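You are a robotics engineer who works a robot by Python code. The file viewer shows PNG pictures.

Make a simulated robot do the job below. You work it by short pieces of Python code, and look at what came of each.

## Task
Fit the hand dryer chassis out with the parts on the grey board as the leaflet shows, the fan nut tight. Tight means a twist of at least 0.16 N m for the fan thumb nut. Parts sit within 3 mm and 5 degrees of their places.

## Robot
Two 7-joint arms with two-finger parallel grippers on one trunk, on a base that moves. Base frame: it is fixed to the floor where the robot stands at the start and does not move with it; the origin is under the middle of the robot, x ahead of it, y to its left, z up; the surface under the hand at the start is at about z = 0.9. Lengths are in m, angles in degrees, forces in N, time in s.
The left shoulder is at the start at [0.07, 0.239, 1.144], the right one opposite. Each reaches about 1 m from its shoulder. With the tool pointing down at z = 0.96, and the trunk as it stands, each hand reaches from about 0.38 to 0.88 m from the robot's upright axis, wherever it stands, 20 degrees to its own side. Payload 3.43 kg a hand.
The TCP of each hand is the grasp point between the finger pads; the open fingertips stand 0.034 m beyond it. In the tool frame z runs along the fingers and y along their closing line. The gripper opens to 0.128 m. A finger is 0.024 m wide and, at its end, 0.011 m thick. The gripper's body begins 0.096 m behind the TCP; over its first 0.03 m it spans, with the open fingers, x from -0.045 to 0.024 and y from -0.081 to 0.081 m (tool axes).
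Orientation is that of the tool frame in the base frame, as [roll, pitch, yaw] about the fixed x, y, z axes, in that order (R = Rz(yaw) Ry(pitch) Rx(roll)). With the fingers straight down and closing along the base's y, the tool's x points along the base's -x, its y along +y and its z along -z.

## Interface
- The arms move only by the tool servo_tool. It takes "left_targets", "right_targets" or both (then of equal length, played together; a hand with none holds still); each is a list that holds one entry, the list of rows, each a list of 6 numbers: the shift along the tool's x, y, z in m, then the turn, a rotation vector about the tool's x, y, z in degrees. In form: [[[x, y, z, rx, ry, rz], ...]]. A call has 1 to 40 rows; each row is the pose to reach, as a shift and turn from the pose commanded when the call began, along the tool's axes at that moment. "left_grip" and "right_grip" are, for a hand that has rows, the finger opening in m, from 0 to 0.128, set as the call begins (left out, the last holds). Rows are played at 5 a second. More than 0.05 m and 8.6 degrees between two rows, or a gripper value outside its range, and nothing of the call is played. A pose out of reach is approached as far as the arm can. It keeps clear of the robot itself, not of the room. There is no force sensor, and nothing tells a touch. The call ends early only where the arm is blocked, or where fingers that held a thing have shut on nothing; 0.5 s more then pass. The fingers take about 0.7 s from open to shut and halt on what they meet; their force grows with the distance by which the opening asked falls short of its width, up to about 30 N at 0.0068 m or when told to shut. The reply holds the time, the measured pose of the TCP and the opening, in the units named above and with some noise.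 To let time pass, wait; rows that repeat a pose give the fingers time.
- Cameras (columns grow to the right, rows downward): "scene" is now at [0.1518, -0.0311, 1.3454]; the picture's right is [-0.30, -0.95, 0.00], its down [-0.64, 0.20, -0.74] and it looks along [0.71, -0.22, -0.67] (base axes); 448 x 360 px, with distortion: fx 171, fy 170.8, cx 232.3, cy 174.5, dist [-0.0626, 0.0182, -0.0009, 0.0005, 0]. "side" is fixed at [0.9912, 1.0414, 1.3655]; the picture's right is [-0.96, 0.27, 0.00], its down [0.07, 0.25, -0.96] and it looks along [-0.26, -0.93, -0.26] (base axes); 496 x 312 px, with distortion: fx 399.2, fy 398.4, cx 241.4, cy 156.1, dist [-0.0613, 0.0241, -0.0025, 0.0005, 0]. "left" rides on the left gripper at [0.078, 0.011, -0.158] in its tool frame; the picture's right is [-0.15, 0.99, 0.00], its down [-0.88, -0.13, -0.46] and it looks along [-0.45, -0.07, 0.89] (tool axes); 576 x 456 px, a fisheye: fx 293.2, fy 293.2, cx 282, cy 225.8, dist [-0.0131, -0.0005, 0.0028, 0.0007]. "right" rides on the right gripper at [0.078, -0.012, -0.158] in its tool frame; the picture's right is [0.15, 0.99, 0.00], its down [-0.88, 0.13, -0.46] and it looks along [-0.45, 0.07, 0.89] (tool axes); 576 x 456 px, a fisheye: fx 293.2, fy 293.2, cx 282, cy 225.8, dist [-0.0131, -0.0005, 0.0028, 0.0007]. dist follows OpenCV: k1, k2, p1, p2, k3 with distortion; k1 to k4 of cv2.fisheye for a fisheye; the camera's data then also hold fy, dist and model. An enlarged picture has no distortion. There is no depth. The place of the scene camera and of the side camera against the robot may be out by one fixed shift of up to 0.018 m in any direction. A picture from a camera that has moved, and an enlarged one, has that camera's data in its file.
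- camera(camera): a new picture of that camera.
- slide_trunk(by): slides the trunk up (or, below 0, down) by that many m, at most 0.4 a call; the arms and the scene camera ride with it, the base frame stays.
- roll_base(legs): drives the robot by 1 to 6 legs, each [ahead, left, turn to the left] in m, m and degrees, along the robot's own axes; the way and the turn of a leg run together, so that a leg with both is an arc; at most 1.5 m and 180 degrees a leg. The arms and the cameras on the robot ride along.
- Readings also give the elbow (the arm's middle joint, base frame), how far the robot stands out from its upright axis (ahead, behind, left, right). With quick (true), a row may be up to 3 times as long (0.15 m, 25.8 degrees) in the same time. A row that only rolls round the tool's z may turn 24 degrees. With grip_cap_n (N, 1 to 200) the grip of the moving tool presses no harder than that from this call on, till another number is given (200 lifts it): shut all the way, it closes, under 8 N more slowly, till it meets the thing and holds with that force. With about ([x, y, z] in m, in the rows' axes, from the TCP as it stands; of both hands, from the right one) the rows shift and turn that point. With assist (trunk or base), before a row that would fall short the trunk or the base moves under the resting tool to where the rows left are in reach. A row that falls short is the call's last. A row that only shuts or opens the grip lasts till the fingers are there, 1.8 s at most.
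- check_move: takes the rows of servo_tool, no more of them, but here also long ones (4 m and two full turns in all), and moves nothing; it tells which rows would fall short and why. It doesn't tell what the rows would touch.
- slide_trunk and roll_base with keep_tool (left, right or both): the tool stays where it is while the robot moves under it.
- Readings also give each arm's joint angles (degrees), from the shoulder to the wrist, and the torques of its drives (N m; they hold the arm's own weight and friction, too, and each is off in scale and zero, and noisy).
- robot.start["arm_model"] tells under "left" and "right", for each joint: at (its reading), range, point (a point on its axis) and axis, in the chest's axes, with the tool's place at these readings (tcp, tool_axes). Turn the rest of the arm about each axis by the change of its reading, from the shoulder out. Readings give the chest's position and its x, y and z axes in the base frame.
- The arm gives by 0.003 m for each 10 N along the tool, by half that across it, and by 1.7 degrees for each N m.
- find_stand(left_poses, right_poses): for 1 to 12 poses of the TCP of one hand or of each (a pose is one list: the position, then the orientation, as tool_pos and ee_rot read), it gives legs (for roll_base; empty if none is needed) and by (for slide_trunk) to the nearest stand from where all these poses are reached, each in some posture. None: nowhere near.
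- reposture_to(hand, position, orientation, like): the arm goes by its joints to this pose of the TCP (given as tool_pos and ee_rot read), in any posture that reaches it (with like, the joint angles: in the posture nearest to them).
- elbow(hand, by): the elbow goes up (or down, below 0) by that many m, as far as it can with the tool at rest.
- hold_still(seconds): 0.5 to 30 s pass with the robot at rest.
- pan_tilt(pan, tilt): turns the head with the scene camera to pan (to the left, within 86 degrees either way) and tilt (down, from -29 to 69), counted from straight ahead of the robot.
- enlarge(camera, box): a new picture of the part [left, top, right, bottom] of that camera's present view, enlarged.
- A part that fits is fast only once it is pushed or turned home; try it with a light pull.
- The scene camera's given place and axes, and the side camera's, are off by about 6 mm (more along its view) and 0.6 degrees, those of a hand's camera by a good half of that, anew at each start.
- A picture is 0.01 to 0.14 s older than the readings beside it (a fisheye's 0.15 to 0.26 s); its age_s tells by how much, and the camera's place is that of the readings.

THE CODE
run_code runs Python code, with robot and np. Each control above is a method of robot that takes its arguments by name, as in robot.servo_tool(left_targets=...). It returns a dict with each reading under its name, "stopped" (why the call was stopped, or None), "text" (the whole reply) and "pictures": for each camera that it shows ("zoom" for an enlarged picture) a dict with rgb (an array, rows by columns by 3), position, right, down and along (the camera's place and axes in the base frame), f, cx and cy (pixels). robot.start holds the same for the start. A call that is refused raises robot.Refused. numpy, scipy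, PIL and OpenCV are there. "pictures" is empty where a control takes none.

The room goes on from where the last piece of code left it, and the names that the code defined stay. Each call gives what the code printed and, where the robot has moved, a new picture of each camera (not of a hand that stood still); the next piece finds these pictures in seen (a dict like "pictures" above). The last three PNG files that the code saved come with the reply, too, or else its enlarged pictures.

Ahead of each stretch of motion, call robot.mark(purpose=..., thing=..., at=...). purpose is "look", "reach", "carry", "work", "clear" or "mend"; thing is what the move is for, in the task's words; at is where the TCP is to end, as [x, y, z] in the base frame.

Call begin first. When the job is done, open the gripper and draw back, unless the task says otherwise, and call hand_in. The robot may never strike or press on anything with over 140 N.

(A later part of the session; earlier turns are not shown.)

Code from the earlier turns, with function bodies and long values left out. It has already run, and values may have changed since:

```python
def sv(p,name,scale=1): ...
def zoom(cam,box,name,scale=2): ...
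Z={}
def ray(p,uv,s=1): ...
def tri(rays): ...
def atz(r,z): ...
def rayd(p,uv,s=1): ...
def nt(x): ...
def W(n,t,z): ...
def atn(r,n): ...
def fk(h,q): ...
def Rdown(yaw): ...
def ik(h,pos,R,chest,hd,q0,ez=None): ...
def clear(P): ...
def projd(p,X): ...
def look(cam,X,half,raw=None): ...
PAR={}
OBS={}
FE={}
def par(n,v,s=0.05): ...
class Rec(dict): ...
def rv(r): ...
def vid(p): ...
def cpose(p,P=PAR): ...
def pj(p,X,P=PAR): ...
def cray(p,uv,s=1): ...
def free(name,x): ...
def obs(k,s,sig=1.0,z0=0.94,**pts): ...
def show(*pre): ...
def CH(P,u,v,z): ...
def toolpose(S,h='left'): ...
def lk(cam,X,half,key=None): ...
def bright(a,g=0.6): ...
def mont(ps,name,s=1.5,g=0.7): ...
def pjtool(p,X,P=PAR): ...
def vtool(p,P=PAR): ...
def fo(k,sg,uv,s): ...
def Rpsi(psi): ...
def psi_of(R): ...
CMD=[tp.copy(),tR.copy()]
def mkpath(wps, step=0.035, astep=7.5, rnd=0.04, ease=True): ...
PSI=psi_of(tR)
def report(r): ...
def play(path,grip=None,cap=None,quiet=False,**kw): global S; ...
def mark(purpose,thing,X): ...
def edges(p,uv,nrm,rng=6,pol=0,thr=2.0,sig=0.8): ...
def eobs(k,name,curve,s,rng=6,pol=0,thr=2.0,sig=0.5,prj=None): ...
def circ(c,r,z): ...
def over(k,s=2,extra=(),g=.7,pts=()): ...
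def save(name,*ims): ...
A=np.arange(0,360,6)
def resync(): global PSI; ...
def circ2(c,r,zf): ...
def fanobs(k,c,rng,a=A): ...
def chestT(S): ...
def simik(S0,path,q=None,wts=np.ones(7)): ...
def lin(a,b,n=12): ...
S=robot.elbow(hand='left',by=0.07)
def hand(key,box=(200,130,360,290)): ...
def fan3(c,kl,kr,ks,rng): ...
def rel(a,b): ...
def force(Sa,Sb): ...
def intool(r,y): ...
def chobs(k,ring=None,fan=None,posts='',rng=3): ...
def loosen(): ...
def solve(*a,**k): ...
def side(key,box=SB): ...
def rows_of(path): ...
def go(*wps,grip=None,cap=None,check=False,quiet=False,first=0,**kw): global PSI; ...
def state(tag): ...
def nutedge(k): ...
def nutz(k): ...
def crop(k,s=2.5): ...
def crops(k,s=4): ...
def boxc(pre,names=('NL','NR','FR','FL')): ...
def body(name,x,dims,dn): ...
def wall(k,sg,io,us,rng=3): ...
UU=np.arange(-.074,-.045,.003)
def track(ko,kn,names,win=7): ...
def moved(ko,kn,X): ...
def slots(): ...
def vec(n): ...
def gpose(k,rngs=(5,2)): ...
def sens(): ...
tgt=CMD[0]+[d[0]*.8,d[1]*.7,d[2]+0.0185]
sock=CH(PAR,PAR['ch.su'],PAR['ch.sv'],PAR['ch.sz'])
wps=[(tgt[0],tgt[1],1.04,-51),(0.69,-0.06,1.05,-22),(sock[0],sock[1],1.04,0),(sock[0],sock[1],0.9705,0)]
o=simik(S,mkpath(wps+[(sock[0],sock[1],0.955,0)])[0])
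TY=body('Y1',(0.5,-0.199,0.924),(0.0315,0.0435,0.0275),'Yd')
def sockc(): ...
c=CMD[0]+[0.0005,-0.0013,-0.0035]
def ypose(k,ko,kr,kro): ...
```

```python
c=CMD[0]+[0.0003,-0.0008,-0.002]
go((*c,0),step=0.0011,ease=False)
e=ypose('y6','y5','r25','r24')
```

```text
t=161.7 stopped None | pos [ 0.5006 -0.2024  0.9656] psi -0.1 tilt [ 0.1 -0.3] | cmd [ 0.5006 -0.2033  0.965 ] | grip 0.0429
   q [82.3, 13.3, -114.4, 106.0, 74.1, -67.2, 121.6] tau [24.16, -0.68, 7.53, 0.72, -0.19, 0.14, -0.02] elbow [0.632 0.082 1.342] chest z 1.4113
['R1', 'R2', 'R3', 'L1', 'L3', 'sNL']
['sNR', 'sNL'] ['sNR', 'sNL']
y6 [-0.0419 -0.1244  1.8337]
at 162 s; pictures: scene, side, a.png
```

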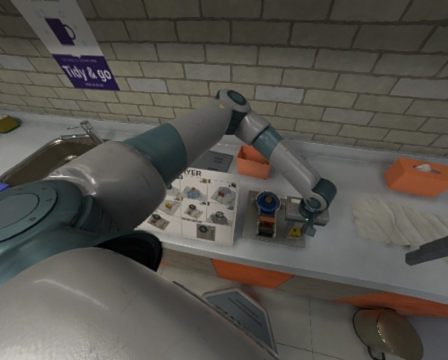

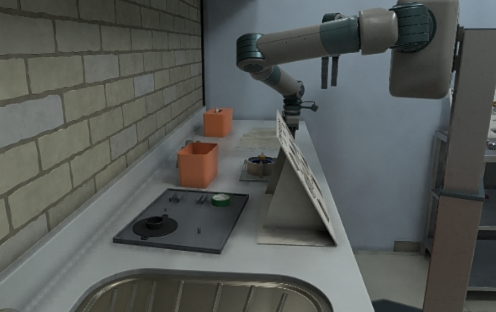

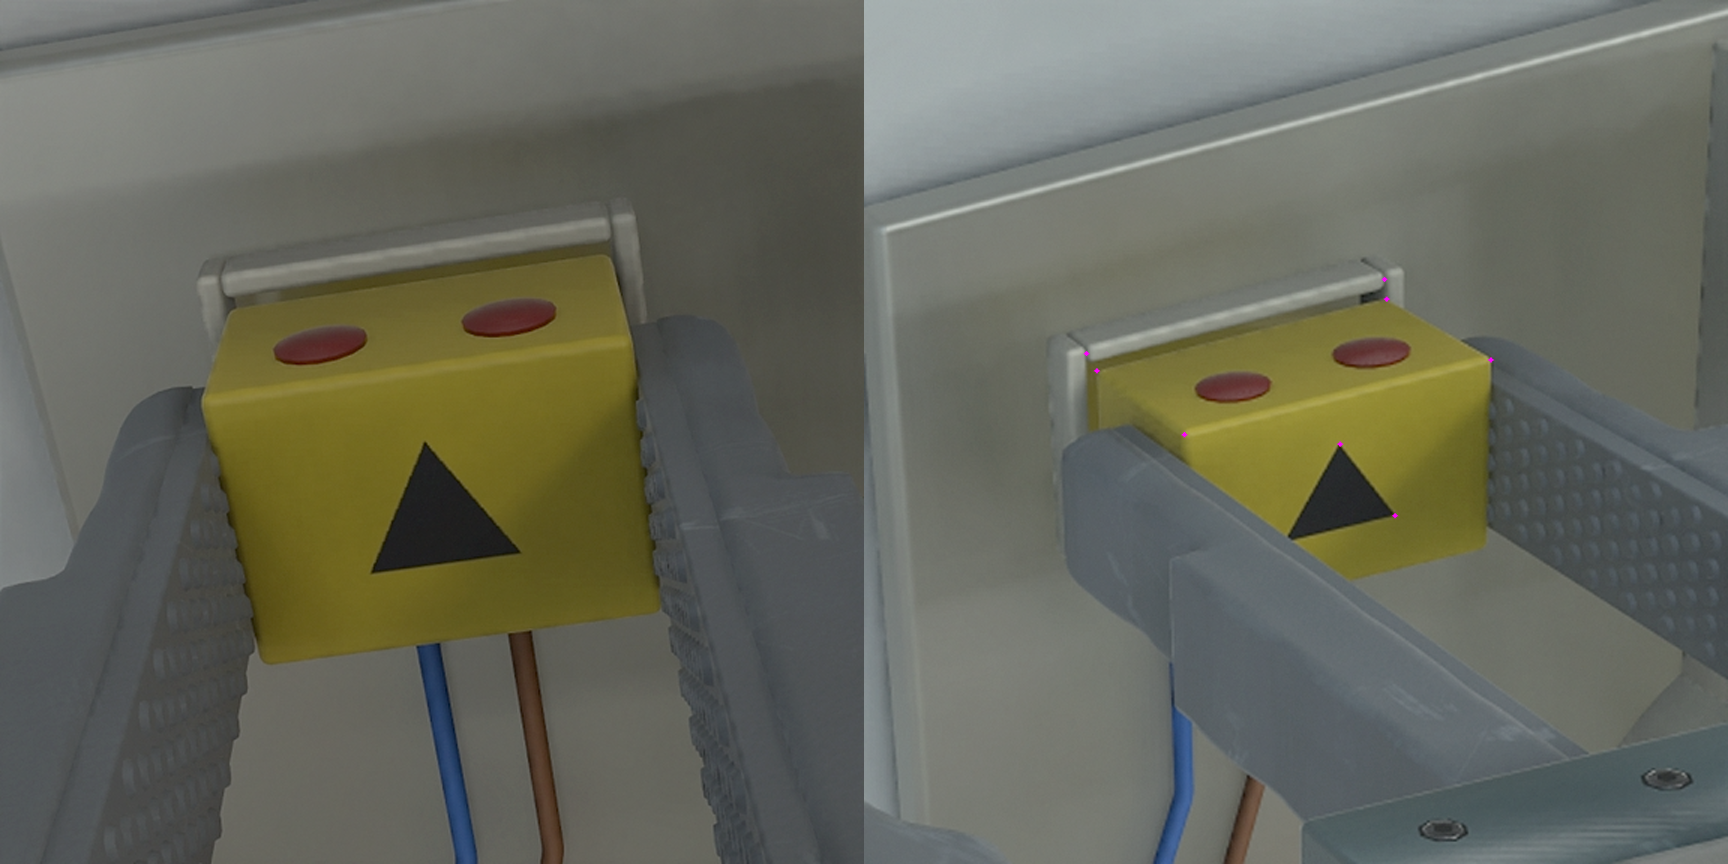

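```python
S0=S
c=CMD[0]+[0,0.0001,-0.0065]
go((*c,0),step=0.0012,ease=False); print(force(S0,S))
e=ypose('y7','y6','r26','r25')
```

```text
t=163.0 stopped None | pos [ 0.5016 -0.2015  0.9628] psi -0.1 tilt [ 0.2 -0.3] | cmd [ 0.5006 -0.2032  0.9585] | grip 0.0429
   q [82.0, 13.3, -114.5, 105.6, 73.9, -67.0, 121.5] tau [21.36, -0.26, 5.12, -0.22, -0.64, 0.29, -0.12] elbow [0.632 0.081 1.336] chest z 1.4115
[-1.3485  1.6024  8.899 ]
['R1', 'R2', 'R3', 'L1', 'L3', 'sNL']
['sNR', 'sNL'] ['sNR', 'sNL']
y7 [ 0.5637 -0.7016 -1.6218]
at 163 s; pictures: scene, side, a.png
```

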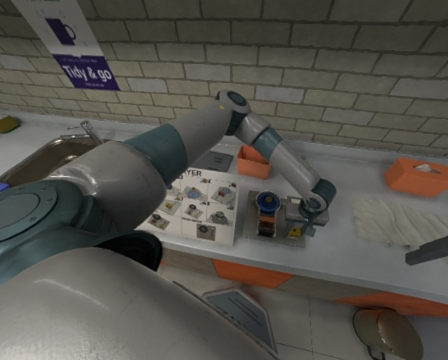

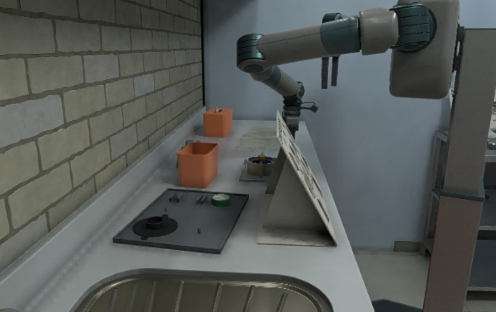

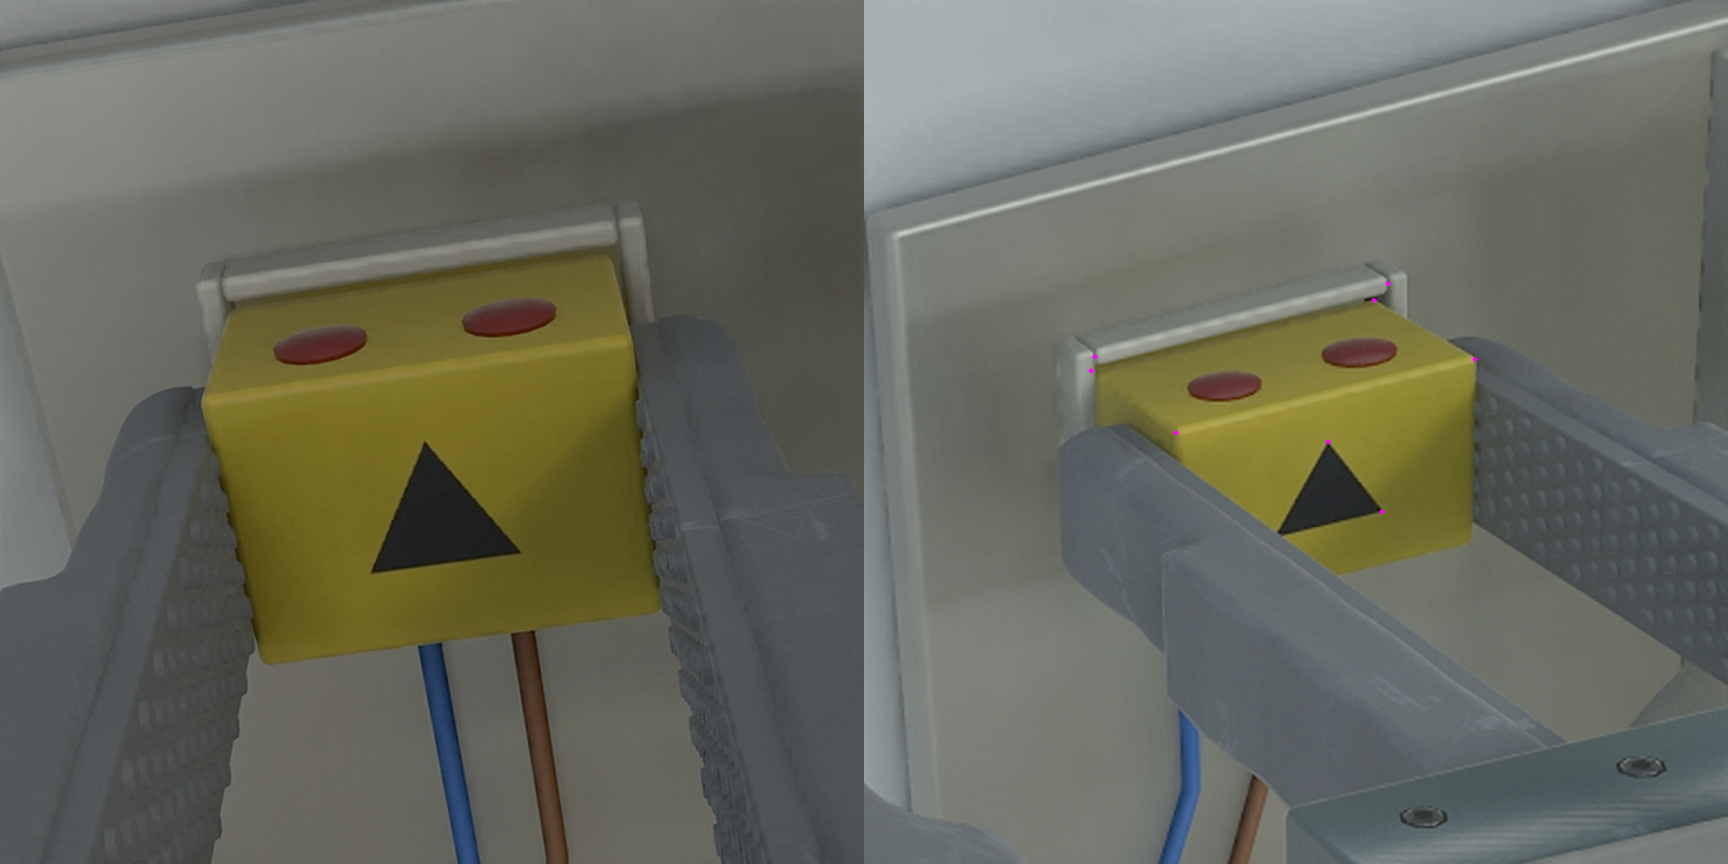

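```python
mark('work','sensor',(sock[0],sock[1],0.957))
c=CMD[0]+[-0.0007,0.0010,0]
go((*c,0),(c[0],c[1],c[2]-0.0035,0),step=0.001,ease=False,rnd=.0003); print(force(S0,S))
e=ypose('y8','y7','r27','r26')
```

```text
t=164.3 stopped None | pos [ 0.5    -0.2007  0.9576] psi -0.1 tilt [ 0.2 -0.2] | cmd [ 0.4999 -0.2022  0.955 ] | grip 0.0429
   q [81.5, 13.2, -114.7, 105.4, 73.3, -66.9, 121.6] tau [22.92, 0.23, 5.78, 0.76, -0.26, -0.08, 0.05] elbow [0.63  0.08  1.334] chest z 1.4104
[-0.6641 -0.7304  3.7864]
['R1', 'R2', 'R3', 'L1', 'L3', 'sNL']
['sNR', 'sNL'] ['sNR', 'sNL']
y8 [-0.2405 -0.1835 -6.4032]
at 164 s; pictures: scene, left, side, a.png
```

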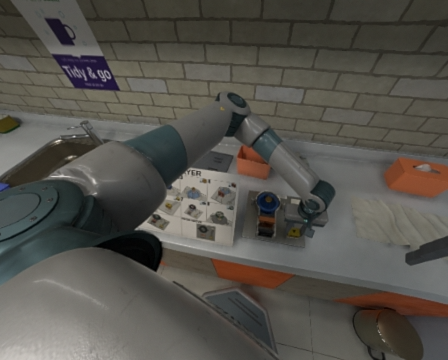

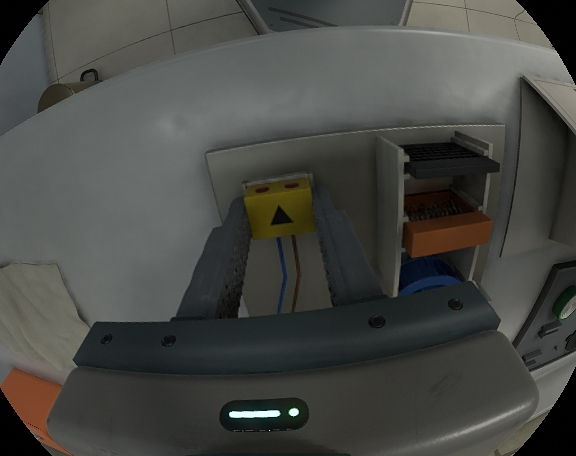

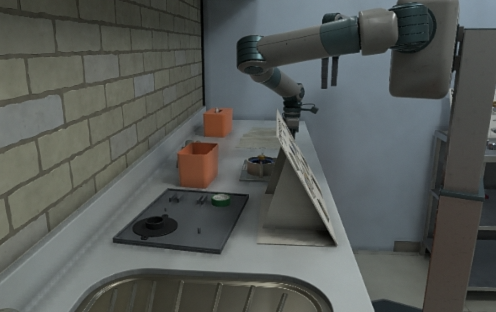

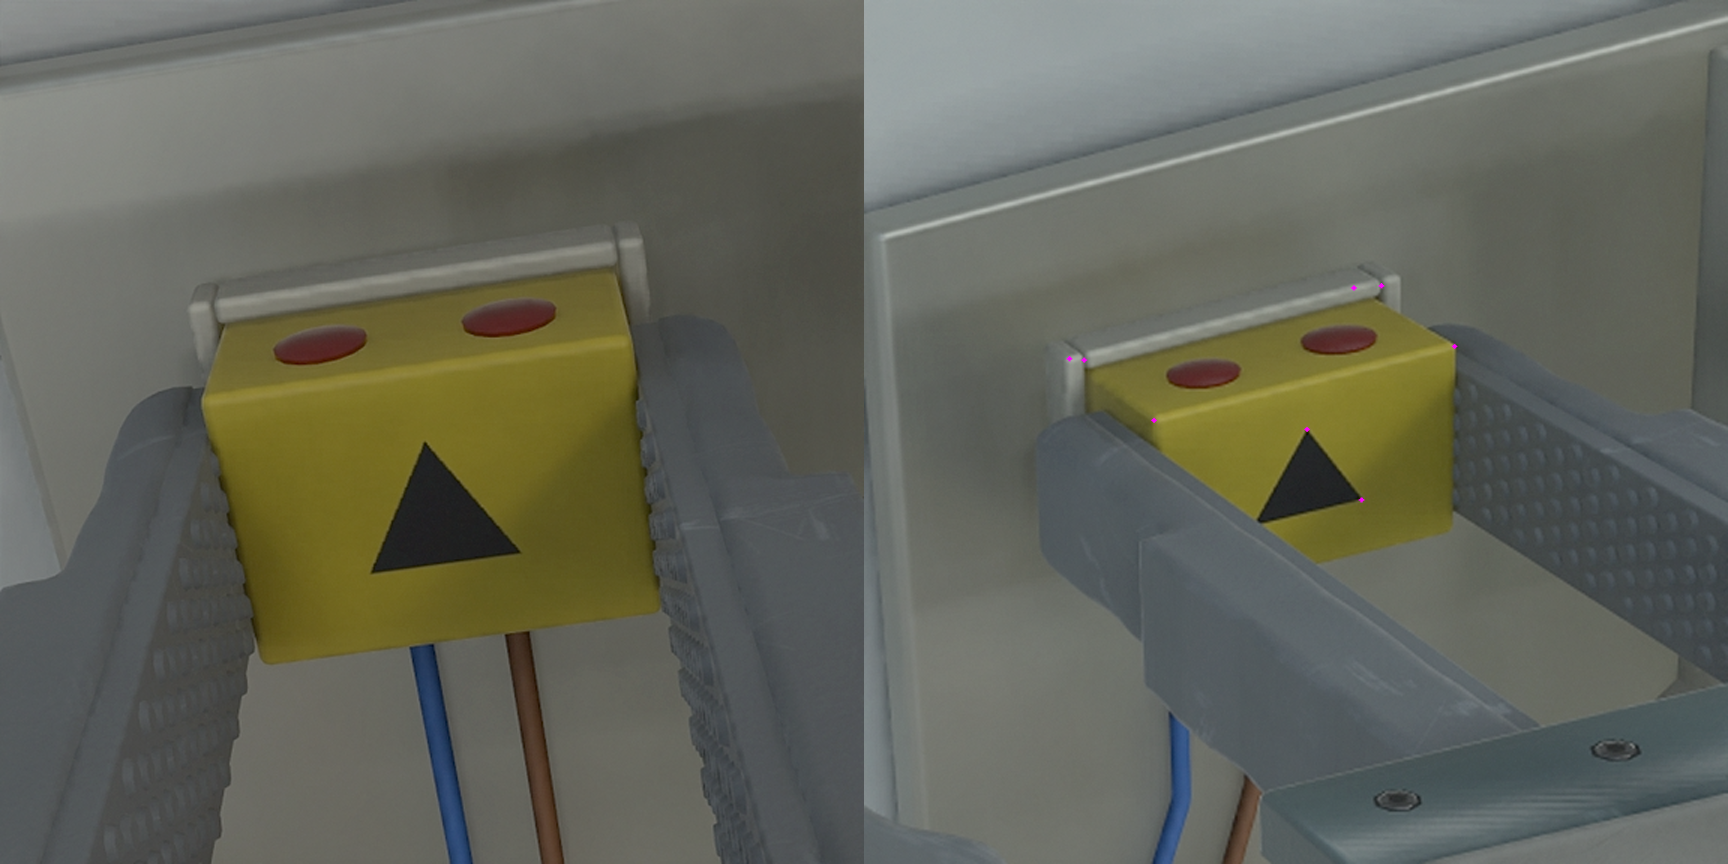

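```python
cx,cy=CMD[0][:2]
go((cx,cy,0.950,0),step=0.002,ease=False); print(force(S0,S))
e=ypose('y9','y8','r28','r27')
go((cx,cy,0.9595,0),step=0.004,ease=False); print(force(S0,S))
e=ypose('y10','y9','r29','r28')
```

```text
t=165.0 stopped None | pos [ 0.5    -0.2007  0.9576] psi -0.1 tilt [ 0.2 -0.2] | cmd [ 0.4999 -0.2022  0.95  ] | grip 0.0429
   q [81.4, 13.2, -114.6, 105.1, 73.4, -66.9, 121.3] tau [17.84, 0.24, 3.68, -0.9, -0.26, 0.17, -0.03] elbow [0.627 0.08  1.335] chest z 1.4106
[-0.3714  0.4728 14.0521]
['R1', 'R2', 'R3', 'L1', 'L3', 'sNL']
['sNR', 'sNL'] ['sNR', 'sNL']
y9 [ 0.1068 -0.1807 -7.0803]
t=165.9 stopped None | pos [ 0.5    -0.2007  0.9576] psi -0.1 tilt [ 0.2 -0.2] | cmd [ 0.4999 -0.2022  0.9595] | grip 0.0429
   q [81.5, 13.2, -114.5, 105.5, 73.3, -67.1, 121.6] tau [25.01, -0.66, 9.07, 1.92, 0.16, 0.13, -0.01] elbow [0.627 0.08  1.335] chest z 1.4098
[ 1.4259 -0.9367 -5.0155]
['R1', 'R2', 'R3', 'L1', 'L3', 'sNL']
['sNR', 'sNL'] ['sNR', 'sNL']
y10 [ 0.0883 -0.1895 -7.045 ]
at 166 s; pictures: scene, side, a.png
```

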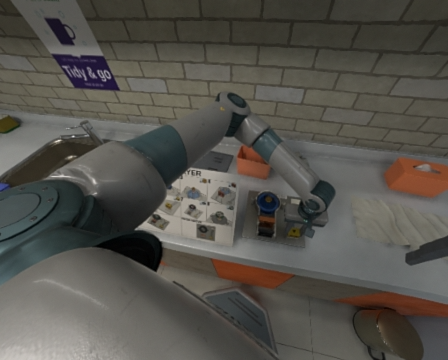

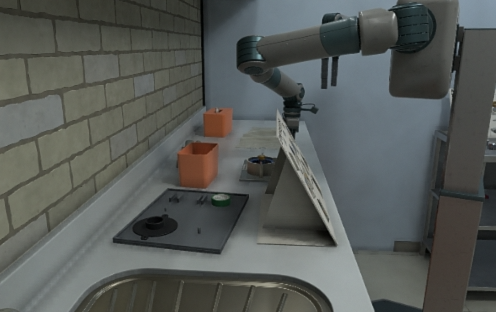

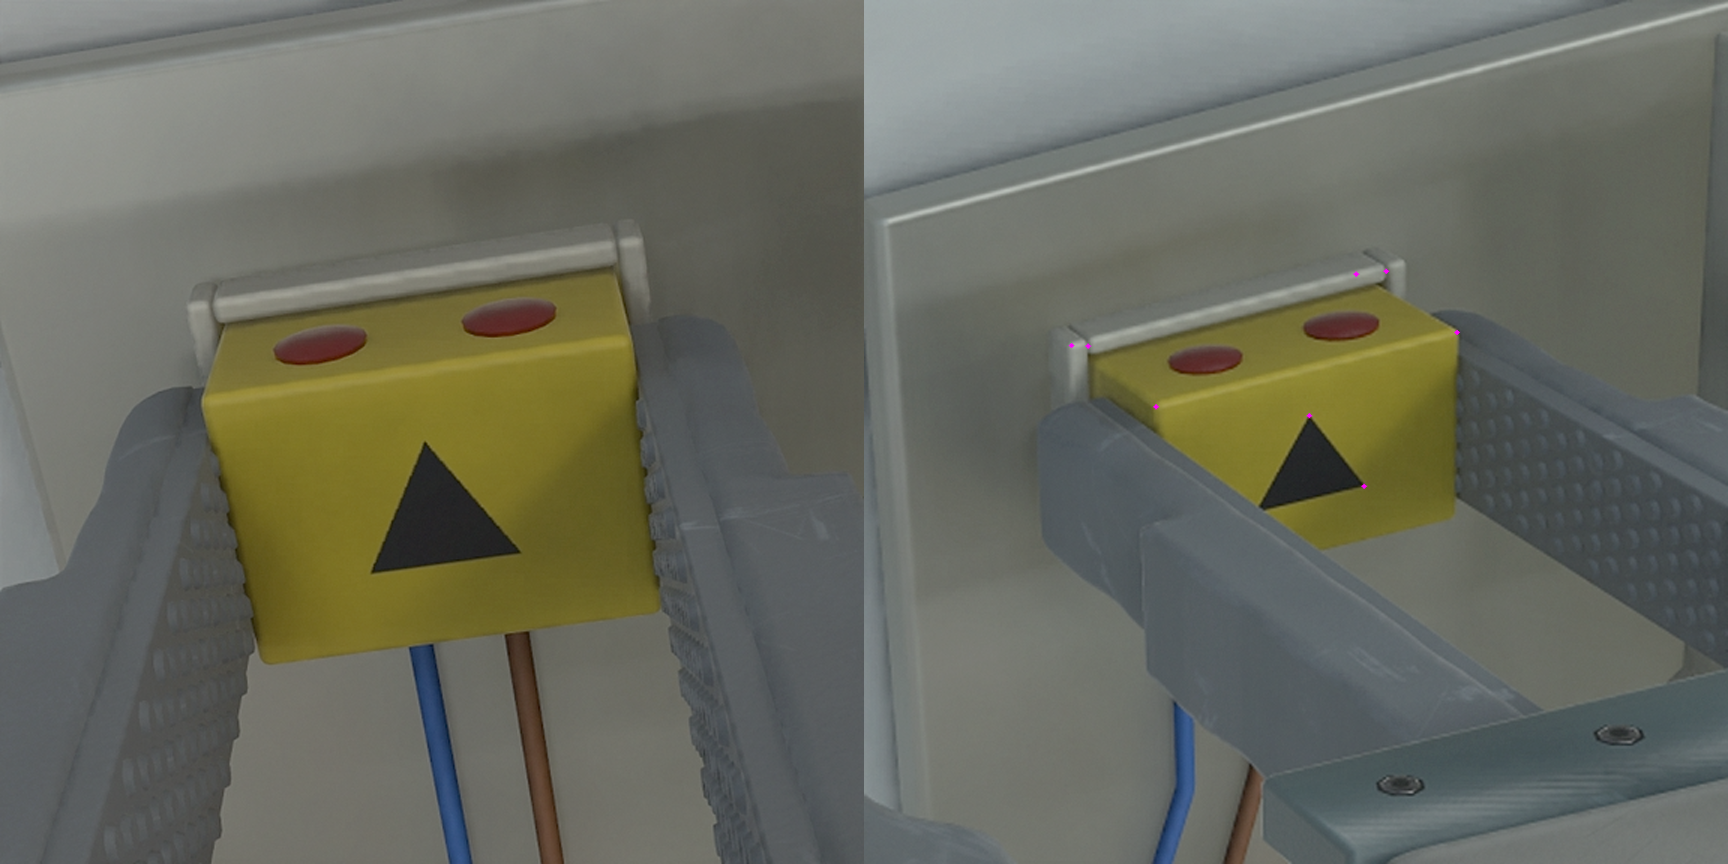

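```python
cc=FE['collar'](PAR); d=FE['ear1'](PAR)-FE['ear2'](PAR); cyaw=-np.degrees(np.arctan2(d[0],d[1])); print(cc,cyaw,np.linalg.norm(d),FE['ear1'](PAR),FE['ear2'](PAR))
mark('clear','sensor',(cx,cy,1.02))
go((cx,cy,0.957,0),grip=0.058,quiet=True)
wps=[(cx,cy,1.05,0),(0.69,-0.06,1.075,-2),(0.72,0.14,1.07,-4),(cc[0]-.0007,cc[1]-.0018,1.03,cyaw),(cc[0]-.0007,cc[1]-.0018,0.975,cyaw)]
go(*wps,check=True); o=simik(S,mkpath(wps)[0]); print(min(x[2] for x in o),o[-1])
mark('reach','fan cover',(cc[0],cc[1],0.9465))
go(*wps,grip=0.066,rnd=.04)
p=hand('c5',(170,100,390,320)); print(vtool(p)[0]); save('a.png',over('c5',2,g=.5,pts=[FE[n](PAR) for n in ('collar','ear1','ear2')]))
lk('side',(cc[0],cc[1],0.925),0.05,'s21'); save('b.png',over('s21',2,g=.5))
```

```text
[0.8669 0.393  0.9277] -6.753291231798649 0.1324726800891427 [0.8749 0.4585 0.9119] [0.8593 0.327  0.9119]
26 every row is in reach
0.13619591237715026 (array([  81.3842,   63.3727, -114.2429,   56.9914,  105.3304,  -61.3347,    7.8593]), array([0.5684, 0.4363, 1.3648]), np.float64(0.17851088676605575))
t=173.5 stopped None | pos [0.8678 0.3918 0.9751] psi -6.8 tilt [ 0.08 -0.21] | cmd [0.8662 0.3912 0.975 ] | grip 0.066
   q [82.0, 63.7, -114.7, 57.5, 105.4, -61.2, 7.9] tau [19.54, 4.37, 5.55, -2.44, -0.19, 0.02, 0.01] elbow [0.565 0.442 1.365] chest z 1.4114
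[0.8688 0.3914 0.9748]
at 174 s; pictures: scene, left, side, a.png, b.png
```

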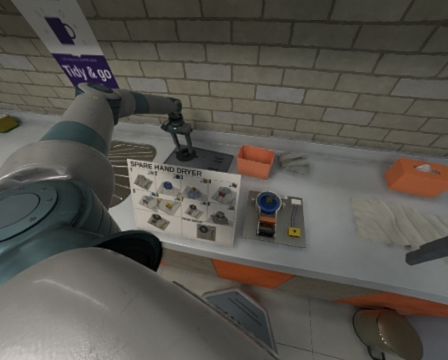

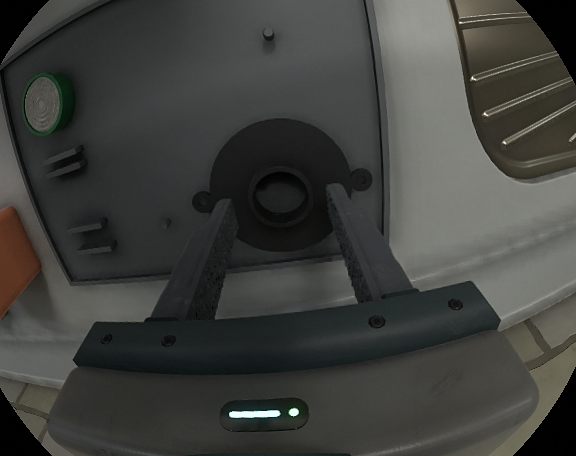

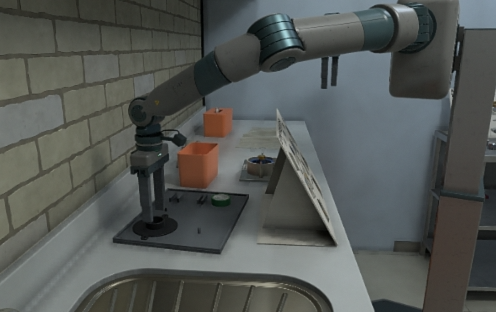

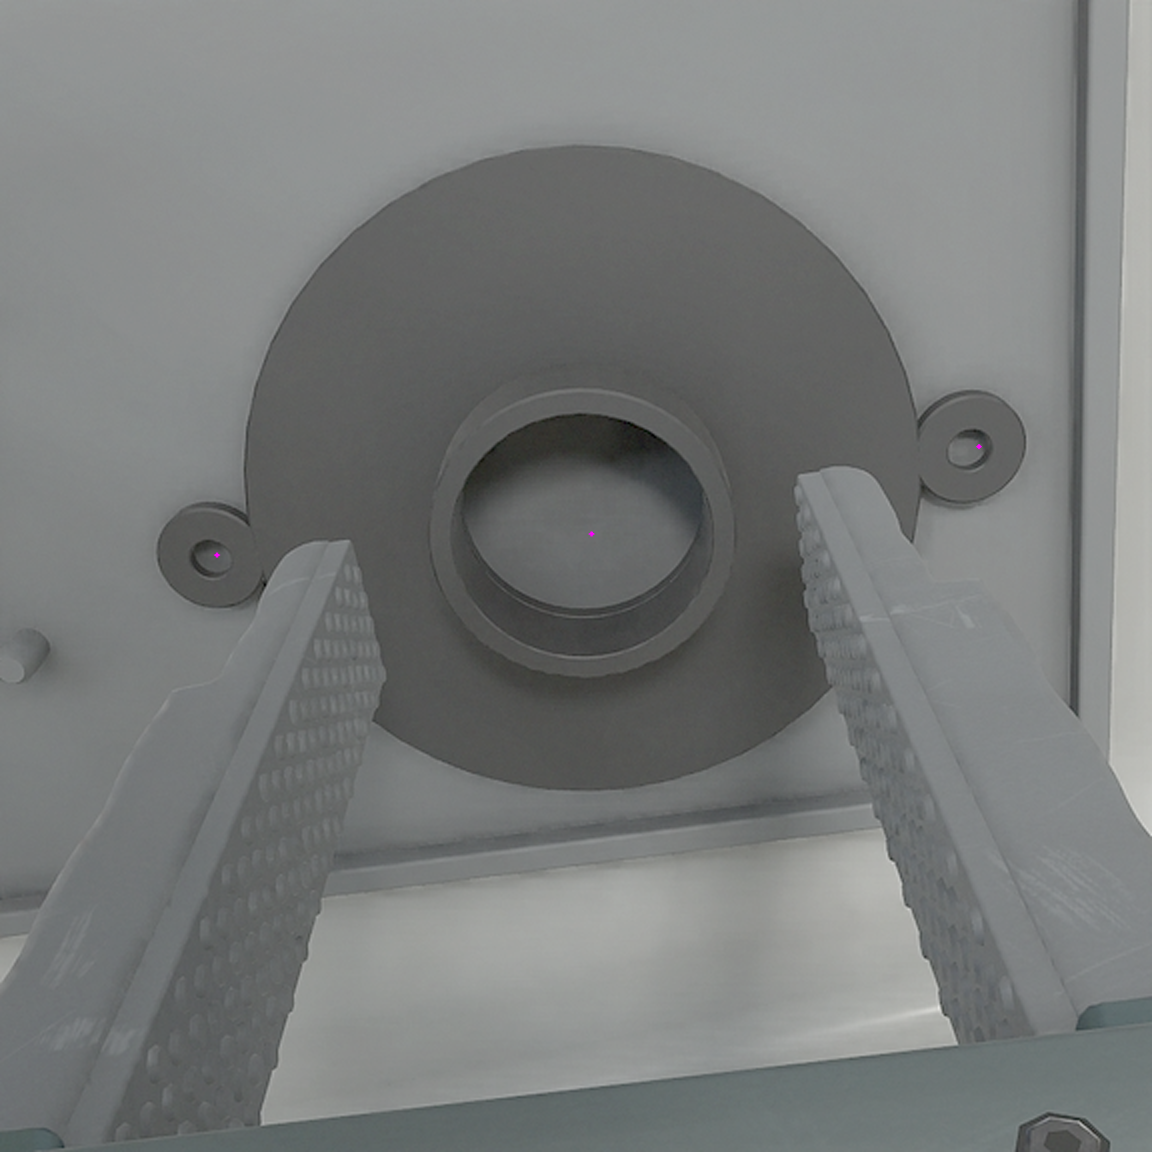

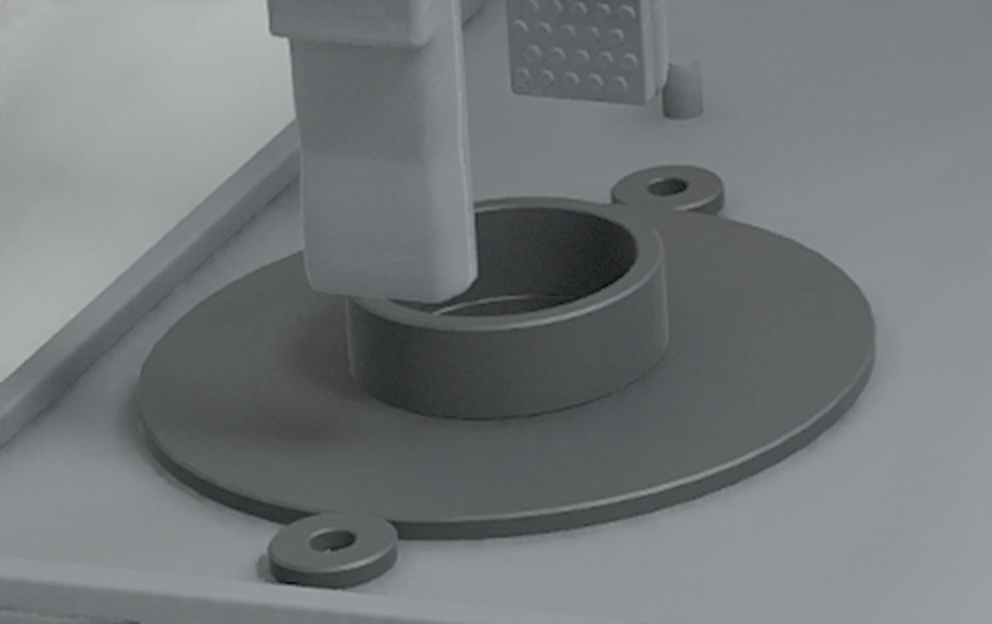

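```python
obs('c5',2,collar=(582,535),ear1=(971,449),ear2=(210,558))
solve(2); cc=FE['collar'](PAR); tp,tR=vtool(Z['c5']); print(cc,tp,psi_of(tR),tR.T@(cc-tp))
d=cc-tp; tgt=CMD[0]+[d[0]*.8,d[1]*.8,d[2]+0.0198]; print(tgt)
go((*tgt,PSI),step=0.01,quiet=True,grip=0.06)
go((*tgt,PSI),grip=0.0)
hand('c6',(170,100,390,320))
mark('carry','fan cover',(0.61,-0.0912,0.998))
go((tgt[0],tgt[1],0.975,PSI),step=0.012)
hand('c7',(170,100,390,320)); mont([Z['c6'],Z['c7']],'a.png',1.5,.5)
```

```text
[0.8667 0.3927 0.9277] [0.8687 0.3924 0.9747] -6.705963921108137 [0.0021 0.0002 0.047 ]
[0.8646 0.3915 0.9478]
t=175.8 stopped None | pos [0.8661 0.3932 0.9484] psi -6.9 tilt [-0.25 -0.37] | cmd [0.8646 0.3915 0.9478] | grip 0.049
   q [78.1, 62.2, -113.5, 54.7, 106.9, -59.2, 6.3] tau [18.79, 5.45, 5.54, -3.4, -0.14, 0.01, -0.08] elbow [0.57  0.432 1.349] chest z 1.4114
t=177.2 stopped None | pos [0.8678 0.3914 0.9749] psi -6.9 tilt [-0.15 -0.39] | cmd [0.8646 0.3915 0.975 ] | grip 0.049
   q [81.2, 64.0, -113.1, 57.7, 104.7, -61.8, 8.0] tau [19.58, 3.81, 6.3, -2.66, 0.07, -0.03, -0.07] elbow [0.563 0.44  1.365] chest z 1.4114
at 177 s; pictures: scene, left, side, a.png
```

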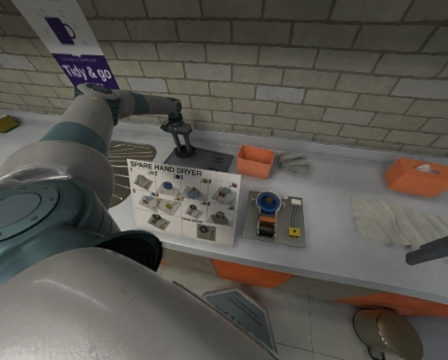

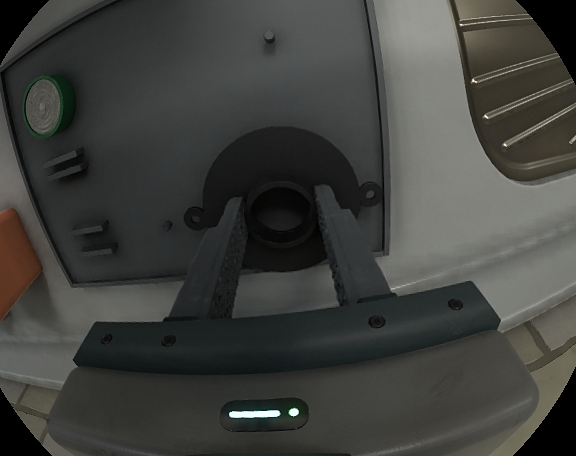

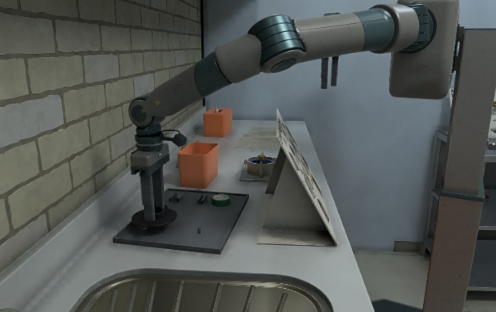

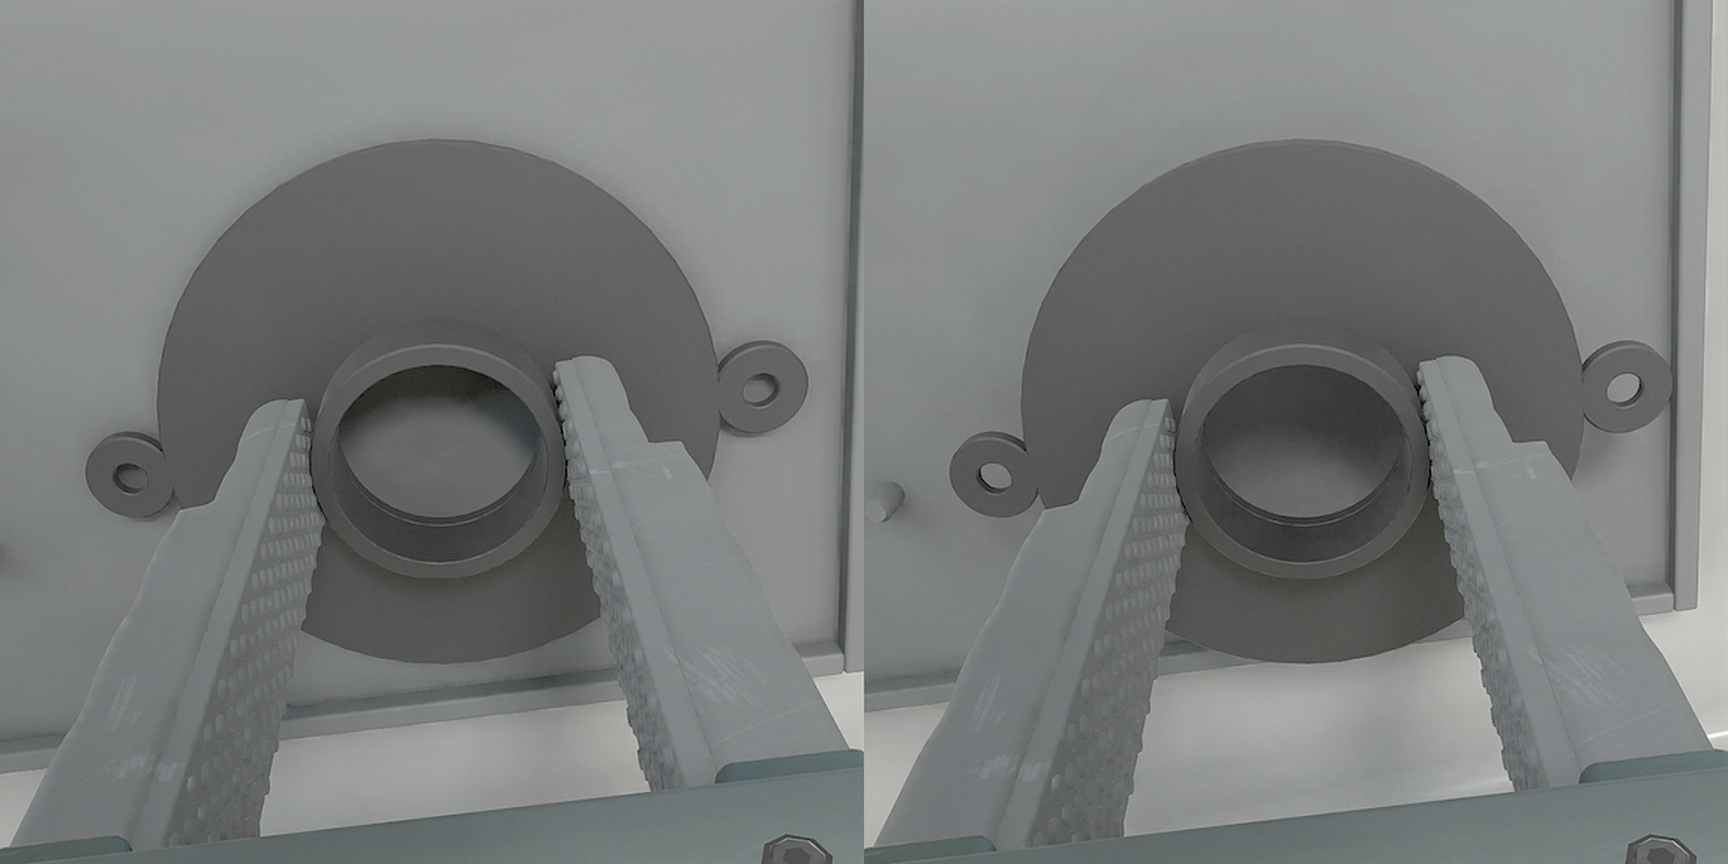

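```python
wps=[(tgt[0],tgt[1],1.03,PSI),(0.70,0.19,1.085,-3),(0.675,-0.04,1.085,0),(0.6095,-0.0915,1.07,0),(0.6095,-0.0915,1.015,0)]
go(*wps,step=0.03,rnd=.04)
p=hand('c8',(170,100,390,320)); print(vtool(p)[0]); hand('c8L',(325,145,415,235)); hand('c8R',(150,170,240,260)); hand('c8w',(170,0,350,150))
lk('right',(0.61,-0.092,0.975),0.09,'r30'); lk('right',(0.5,-0.092,0.95),0.08,'r30b'); lk('side',(0.61,-0.092,0.975),0.07,'s22')
save('a.png',over('c8R',1,g=.55),over('c8L',1,g=.55),over('c8w',1)); save('b.png',over('r30',2,g=.6)); save('c.png',over('s22',2.4,g=.55))
```

```text
t=183.2 stopped None | pos [ 0.609  -0.0925  1.0142] psi -0.2 tilt [-0.  -0.2] | cmd [ 0.6095 -0.0915  1.015 ] | grip 0.049
   q [88.4, 32.2, -113.7, 109.8, 79.5, -67.1, 103.9] tau [23.7, 0.98, 7.32, 0.66, -0.16, 0.11, 0.06] elbow [0.652 0.221 1.389] chest z 1.4101
[ 0.6089 -0.0915  1.0138]
at 183 s; pictures: scene, left, side, a.png, b.png, c.png
```

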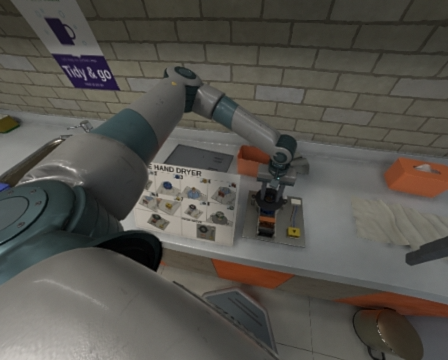

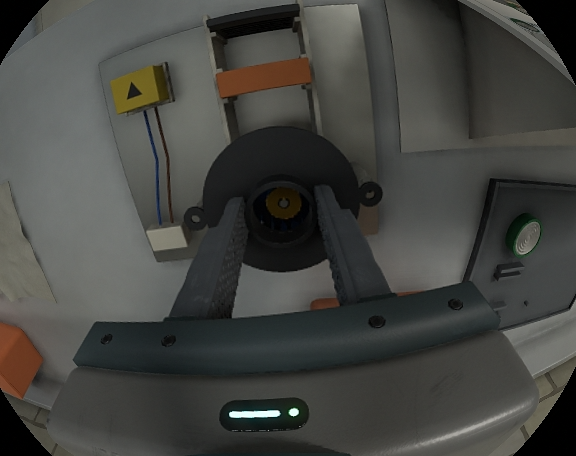

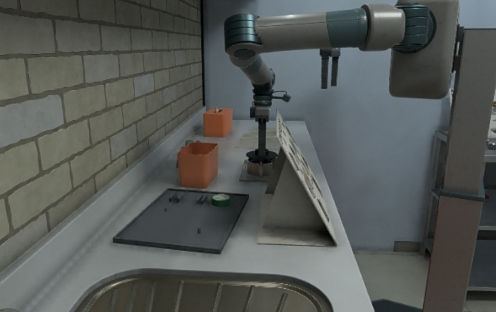

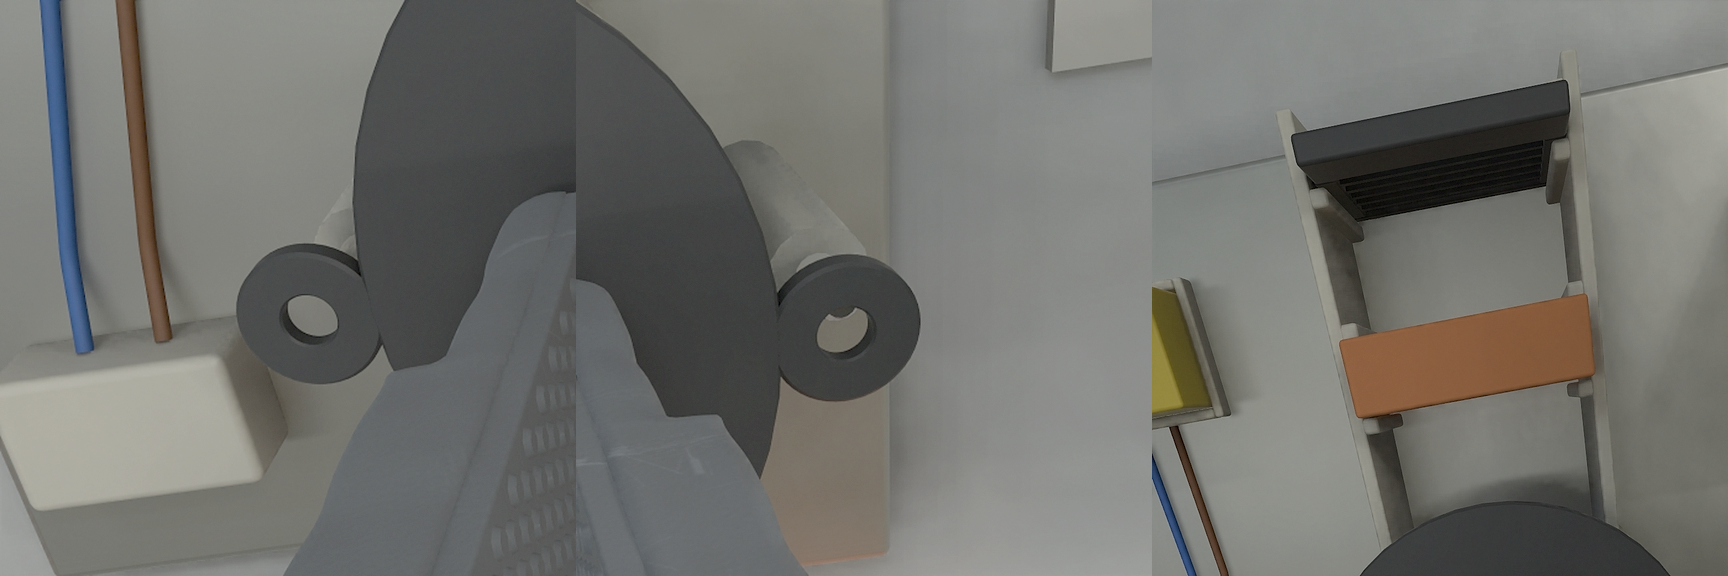

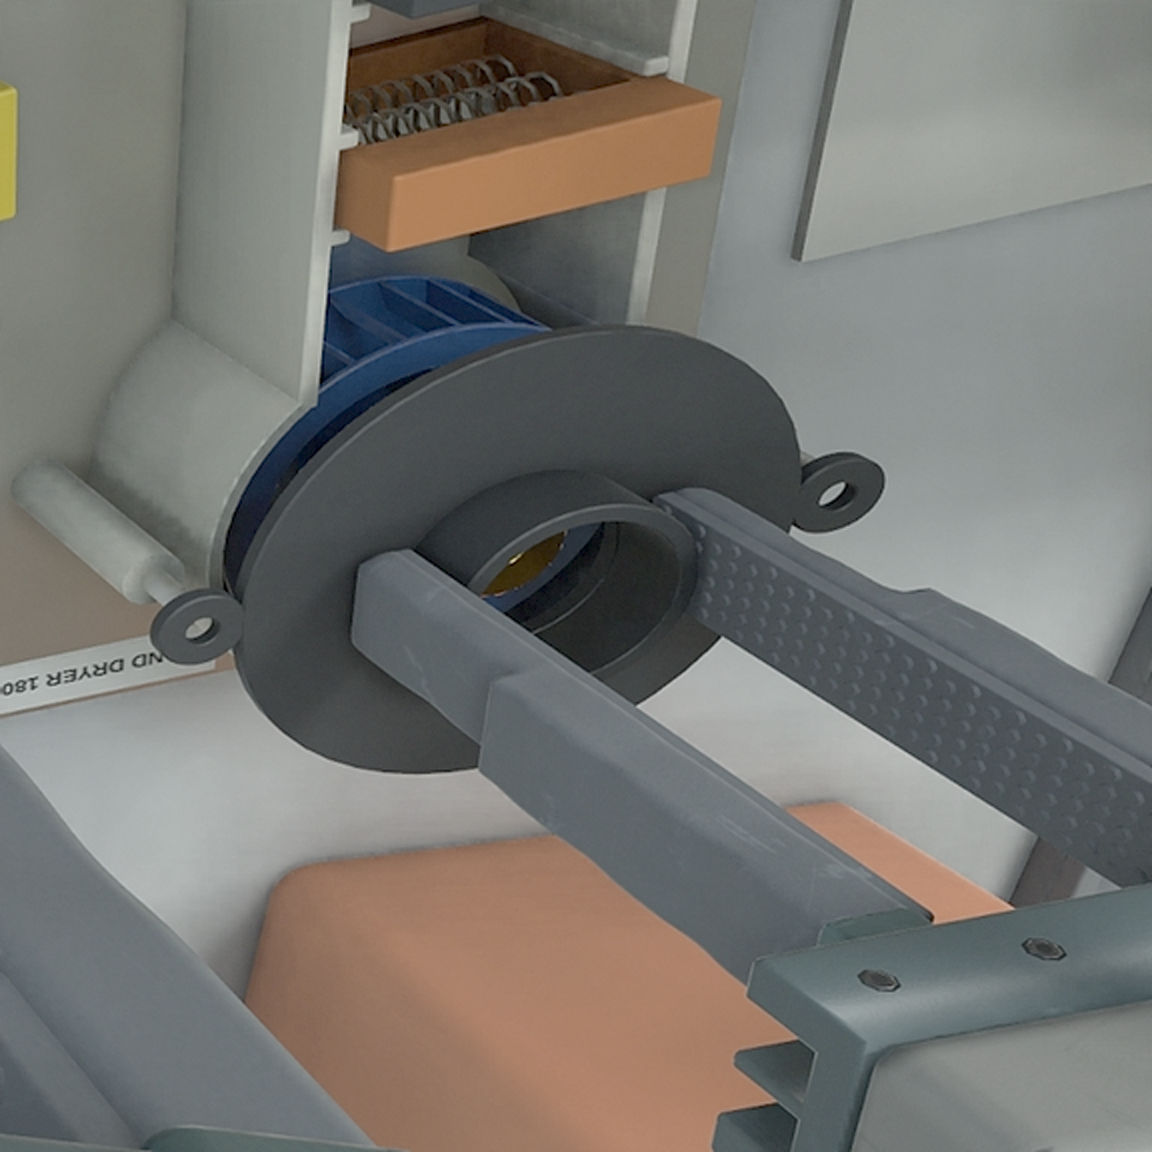

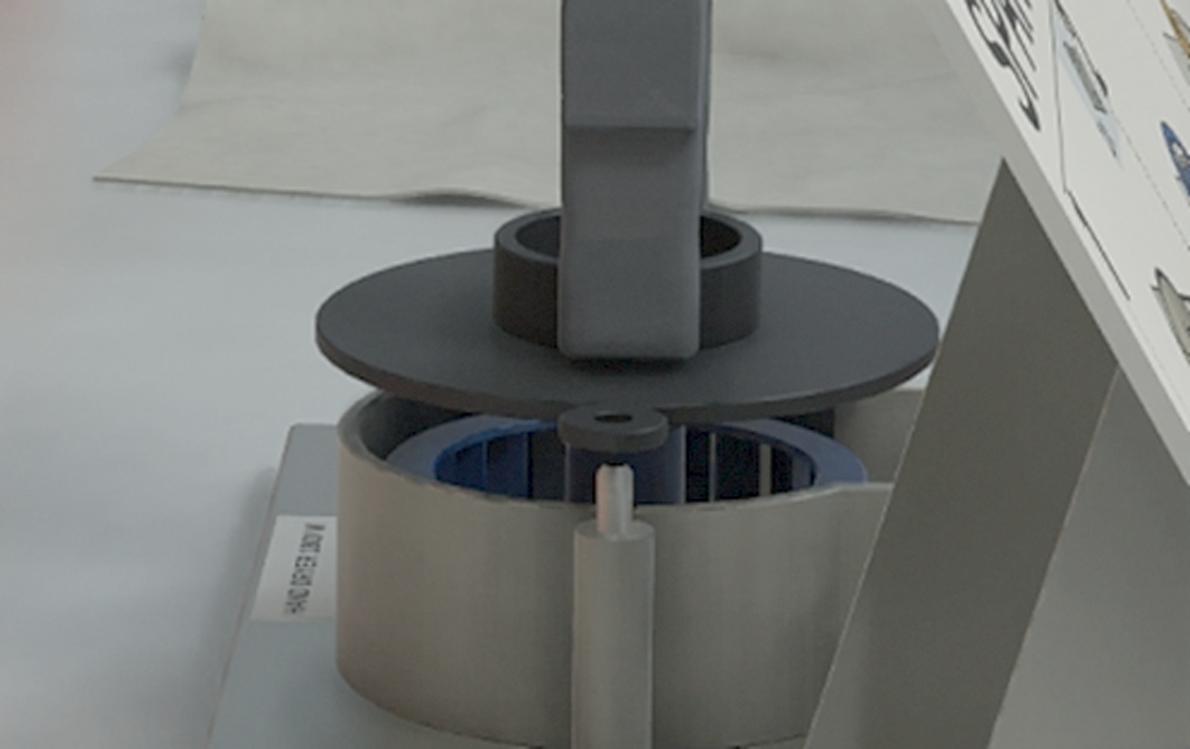

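```python
hand('c8C',(240,160,330,250))
obs('c8L',1,z0=.978,eL=(849-576,333)); obs('c8R',1,z0=.978,eR=(306,319)); obs('r30',2,eL=(842,495),eR=(202,631),R3=(348,138),R4=(338,237),R2=(359,13),L3=(656,66))
obs('s22',2.4,eL=(614,418),pinL=(615,467),postL=(614,529))
obs('c8w',1,R4=(1371-1152,426),L4=(1586-1152,388))
solve(2)
par('ch.rs',.003,.001);par('cv.re',.01,.001)
for rng in (5,3):
    eobs('c8C','bore',circ2('ch','nut.rb',lambda P:P['ch.zs']+.0003),A[::2],rng*2)
    chobs('r30',np.arange(-130,-80,4)); wall('r30',-1,'i',UU,rng); wall('c8w',-1,'o',np.arange(-.127,-.055,.004),rng); wall('c8w',1,'o',np.arange(-.127,-.055,.004),rng)
    eobs('c8L','eo',circ('eL','cv.re','eL.z'),np.arange(-60,110,6),rng); eobs('c8R','eo',circ('eR','cv.re','eR.z'),np.arange(-120,40,6),rng)
    solve(2)
def earerr(kn=None):
    out=[]
    for s in 'LR':
        X=FE['e'+s](PAR); X=X if kn is None else moved('c8',kn,X); out.append((X-FE['pin'+s](PAR))*1e3)
    print(*out,'yaw fix %.2f'%np.degrees((out[0][0]-out[1][0])/132)); return out
e=earerr(); print(vtool(Z['c8'])[0]); show('cv')
save('a.png',over('c8C',1,g=.5,pts=[FE['shaft'](PAR)]),over('c8L',1,g=.55,pts=[FE['pinL'](PAR)]),over('c8w',1))
```

```text
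[ 0.6003 -1.768   8.945 ] [ 0.3572 -2.2038  8.5241] yaw fix 0.11
[ 0.6093 -0.0929  1.0151]
cv.re=9.70(0.09)
at 183 s; pictures: a.png
```

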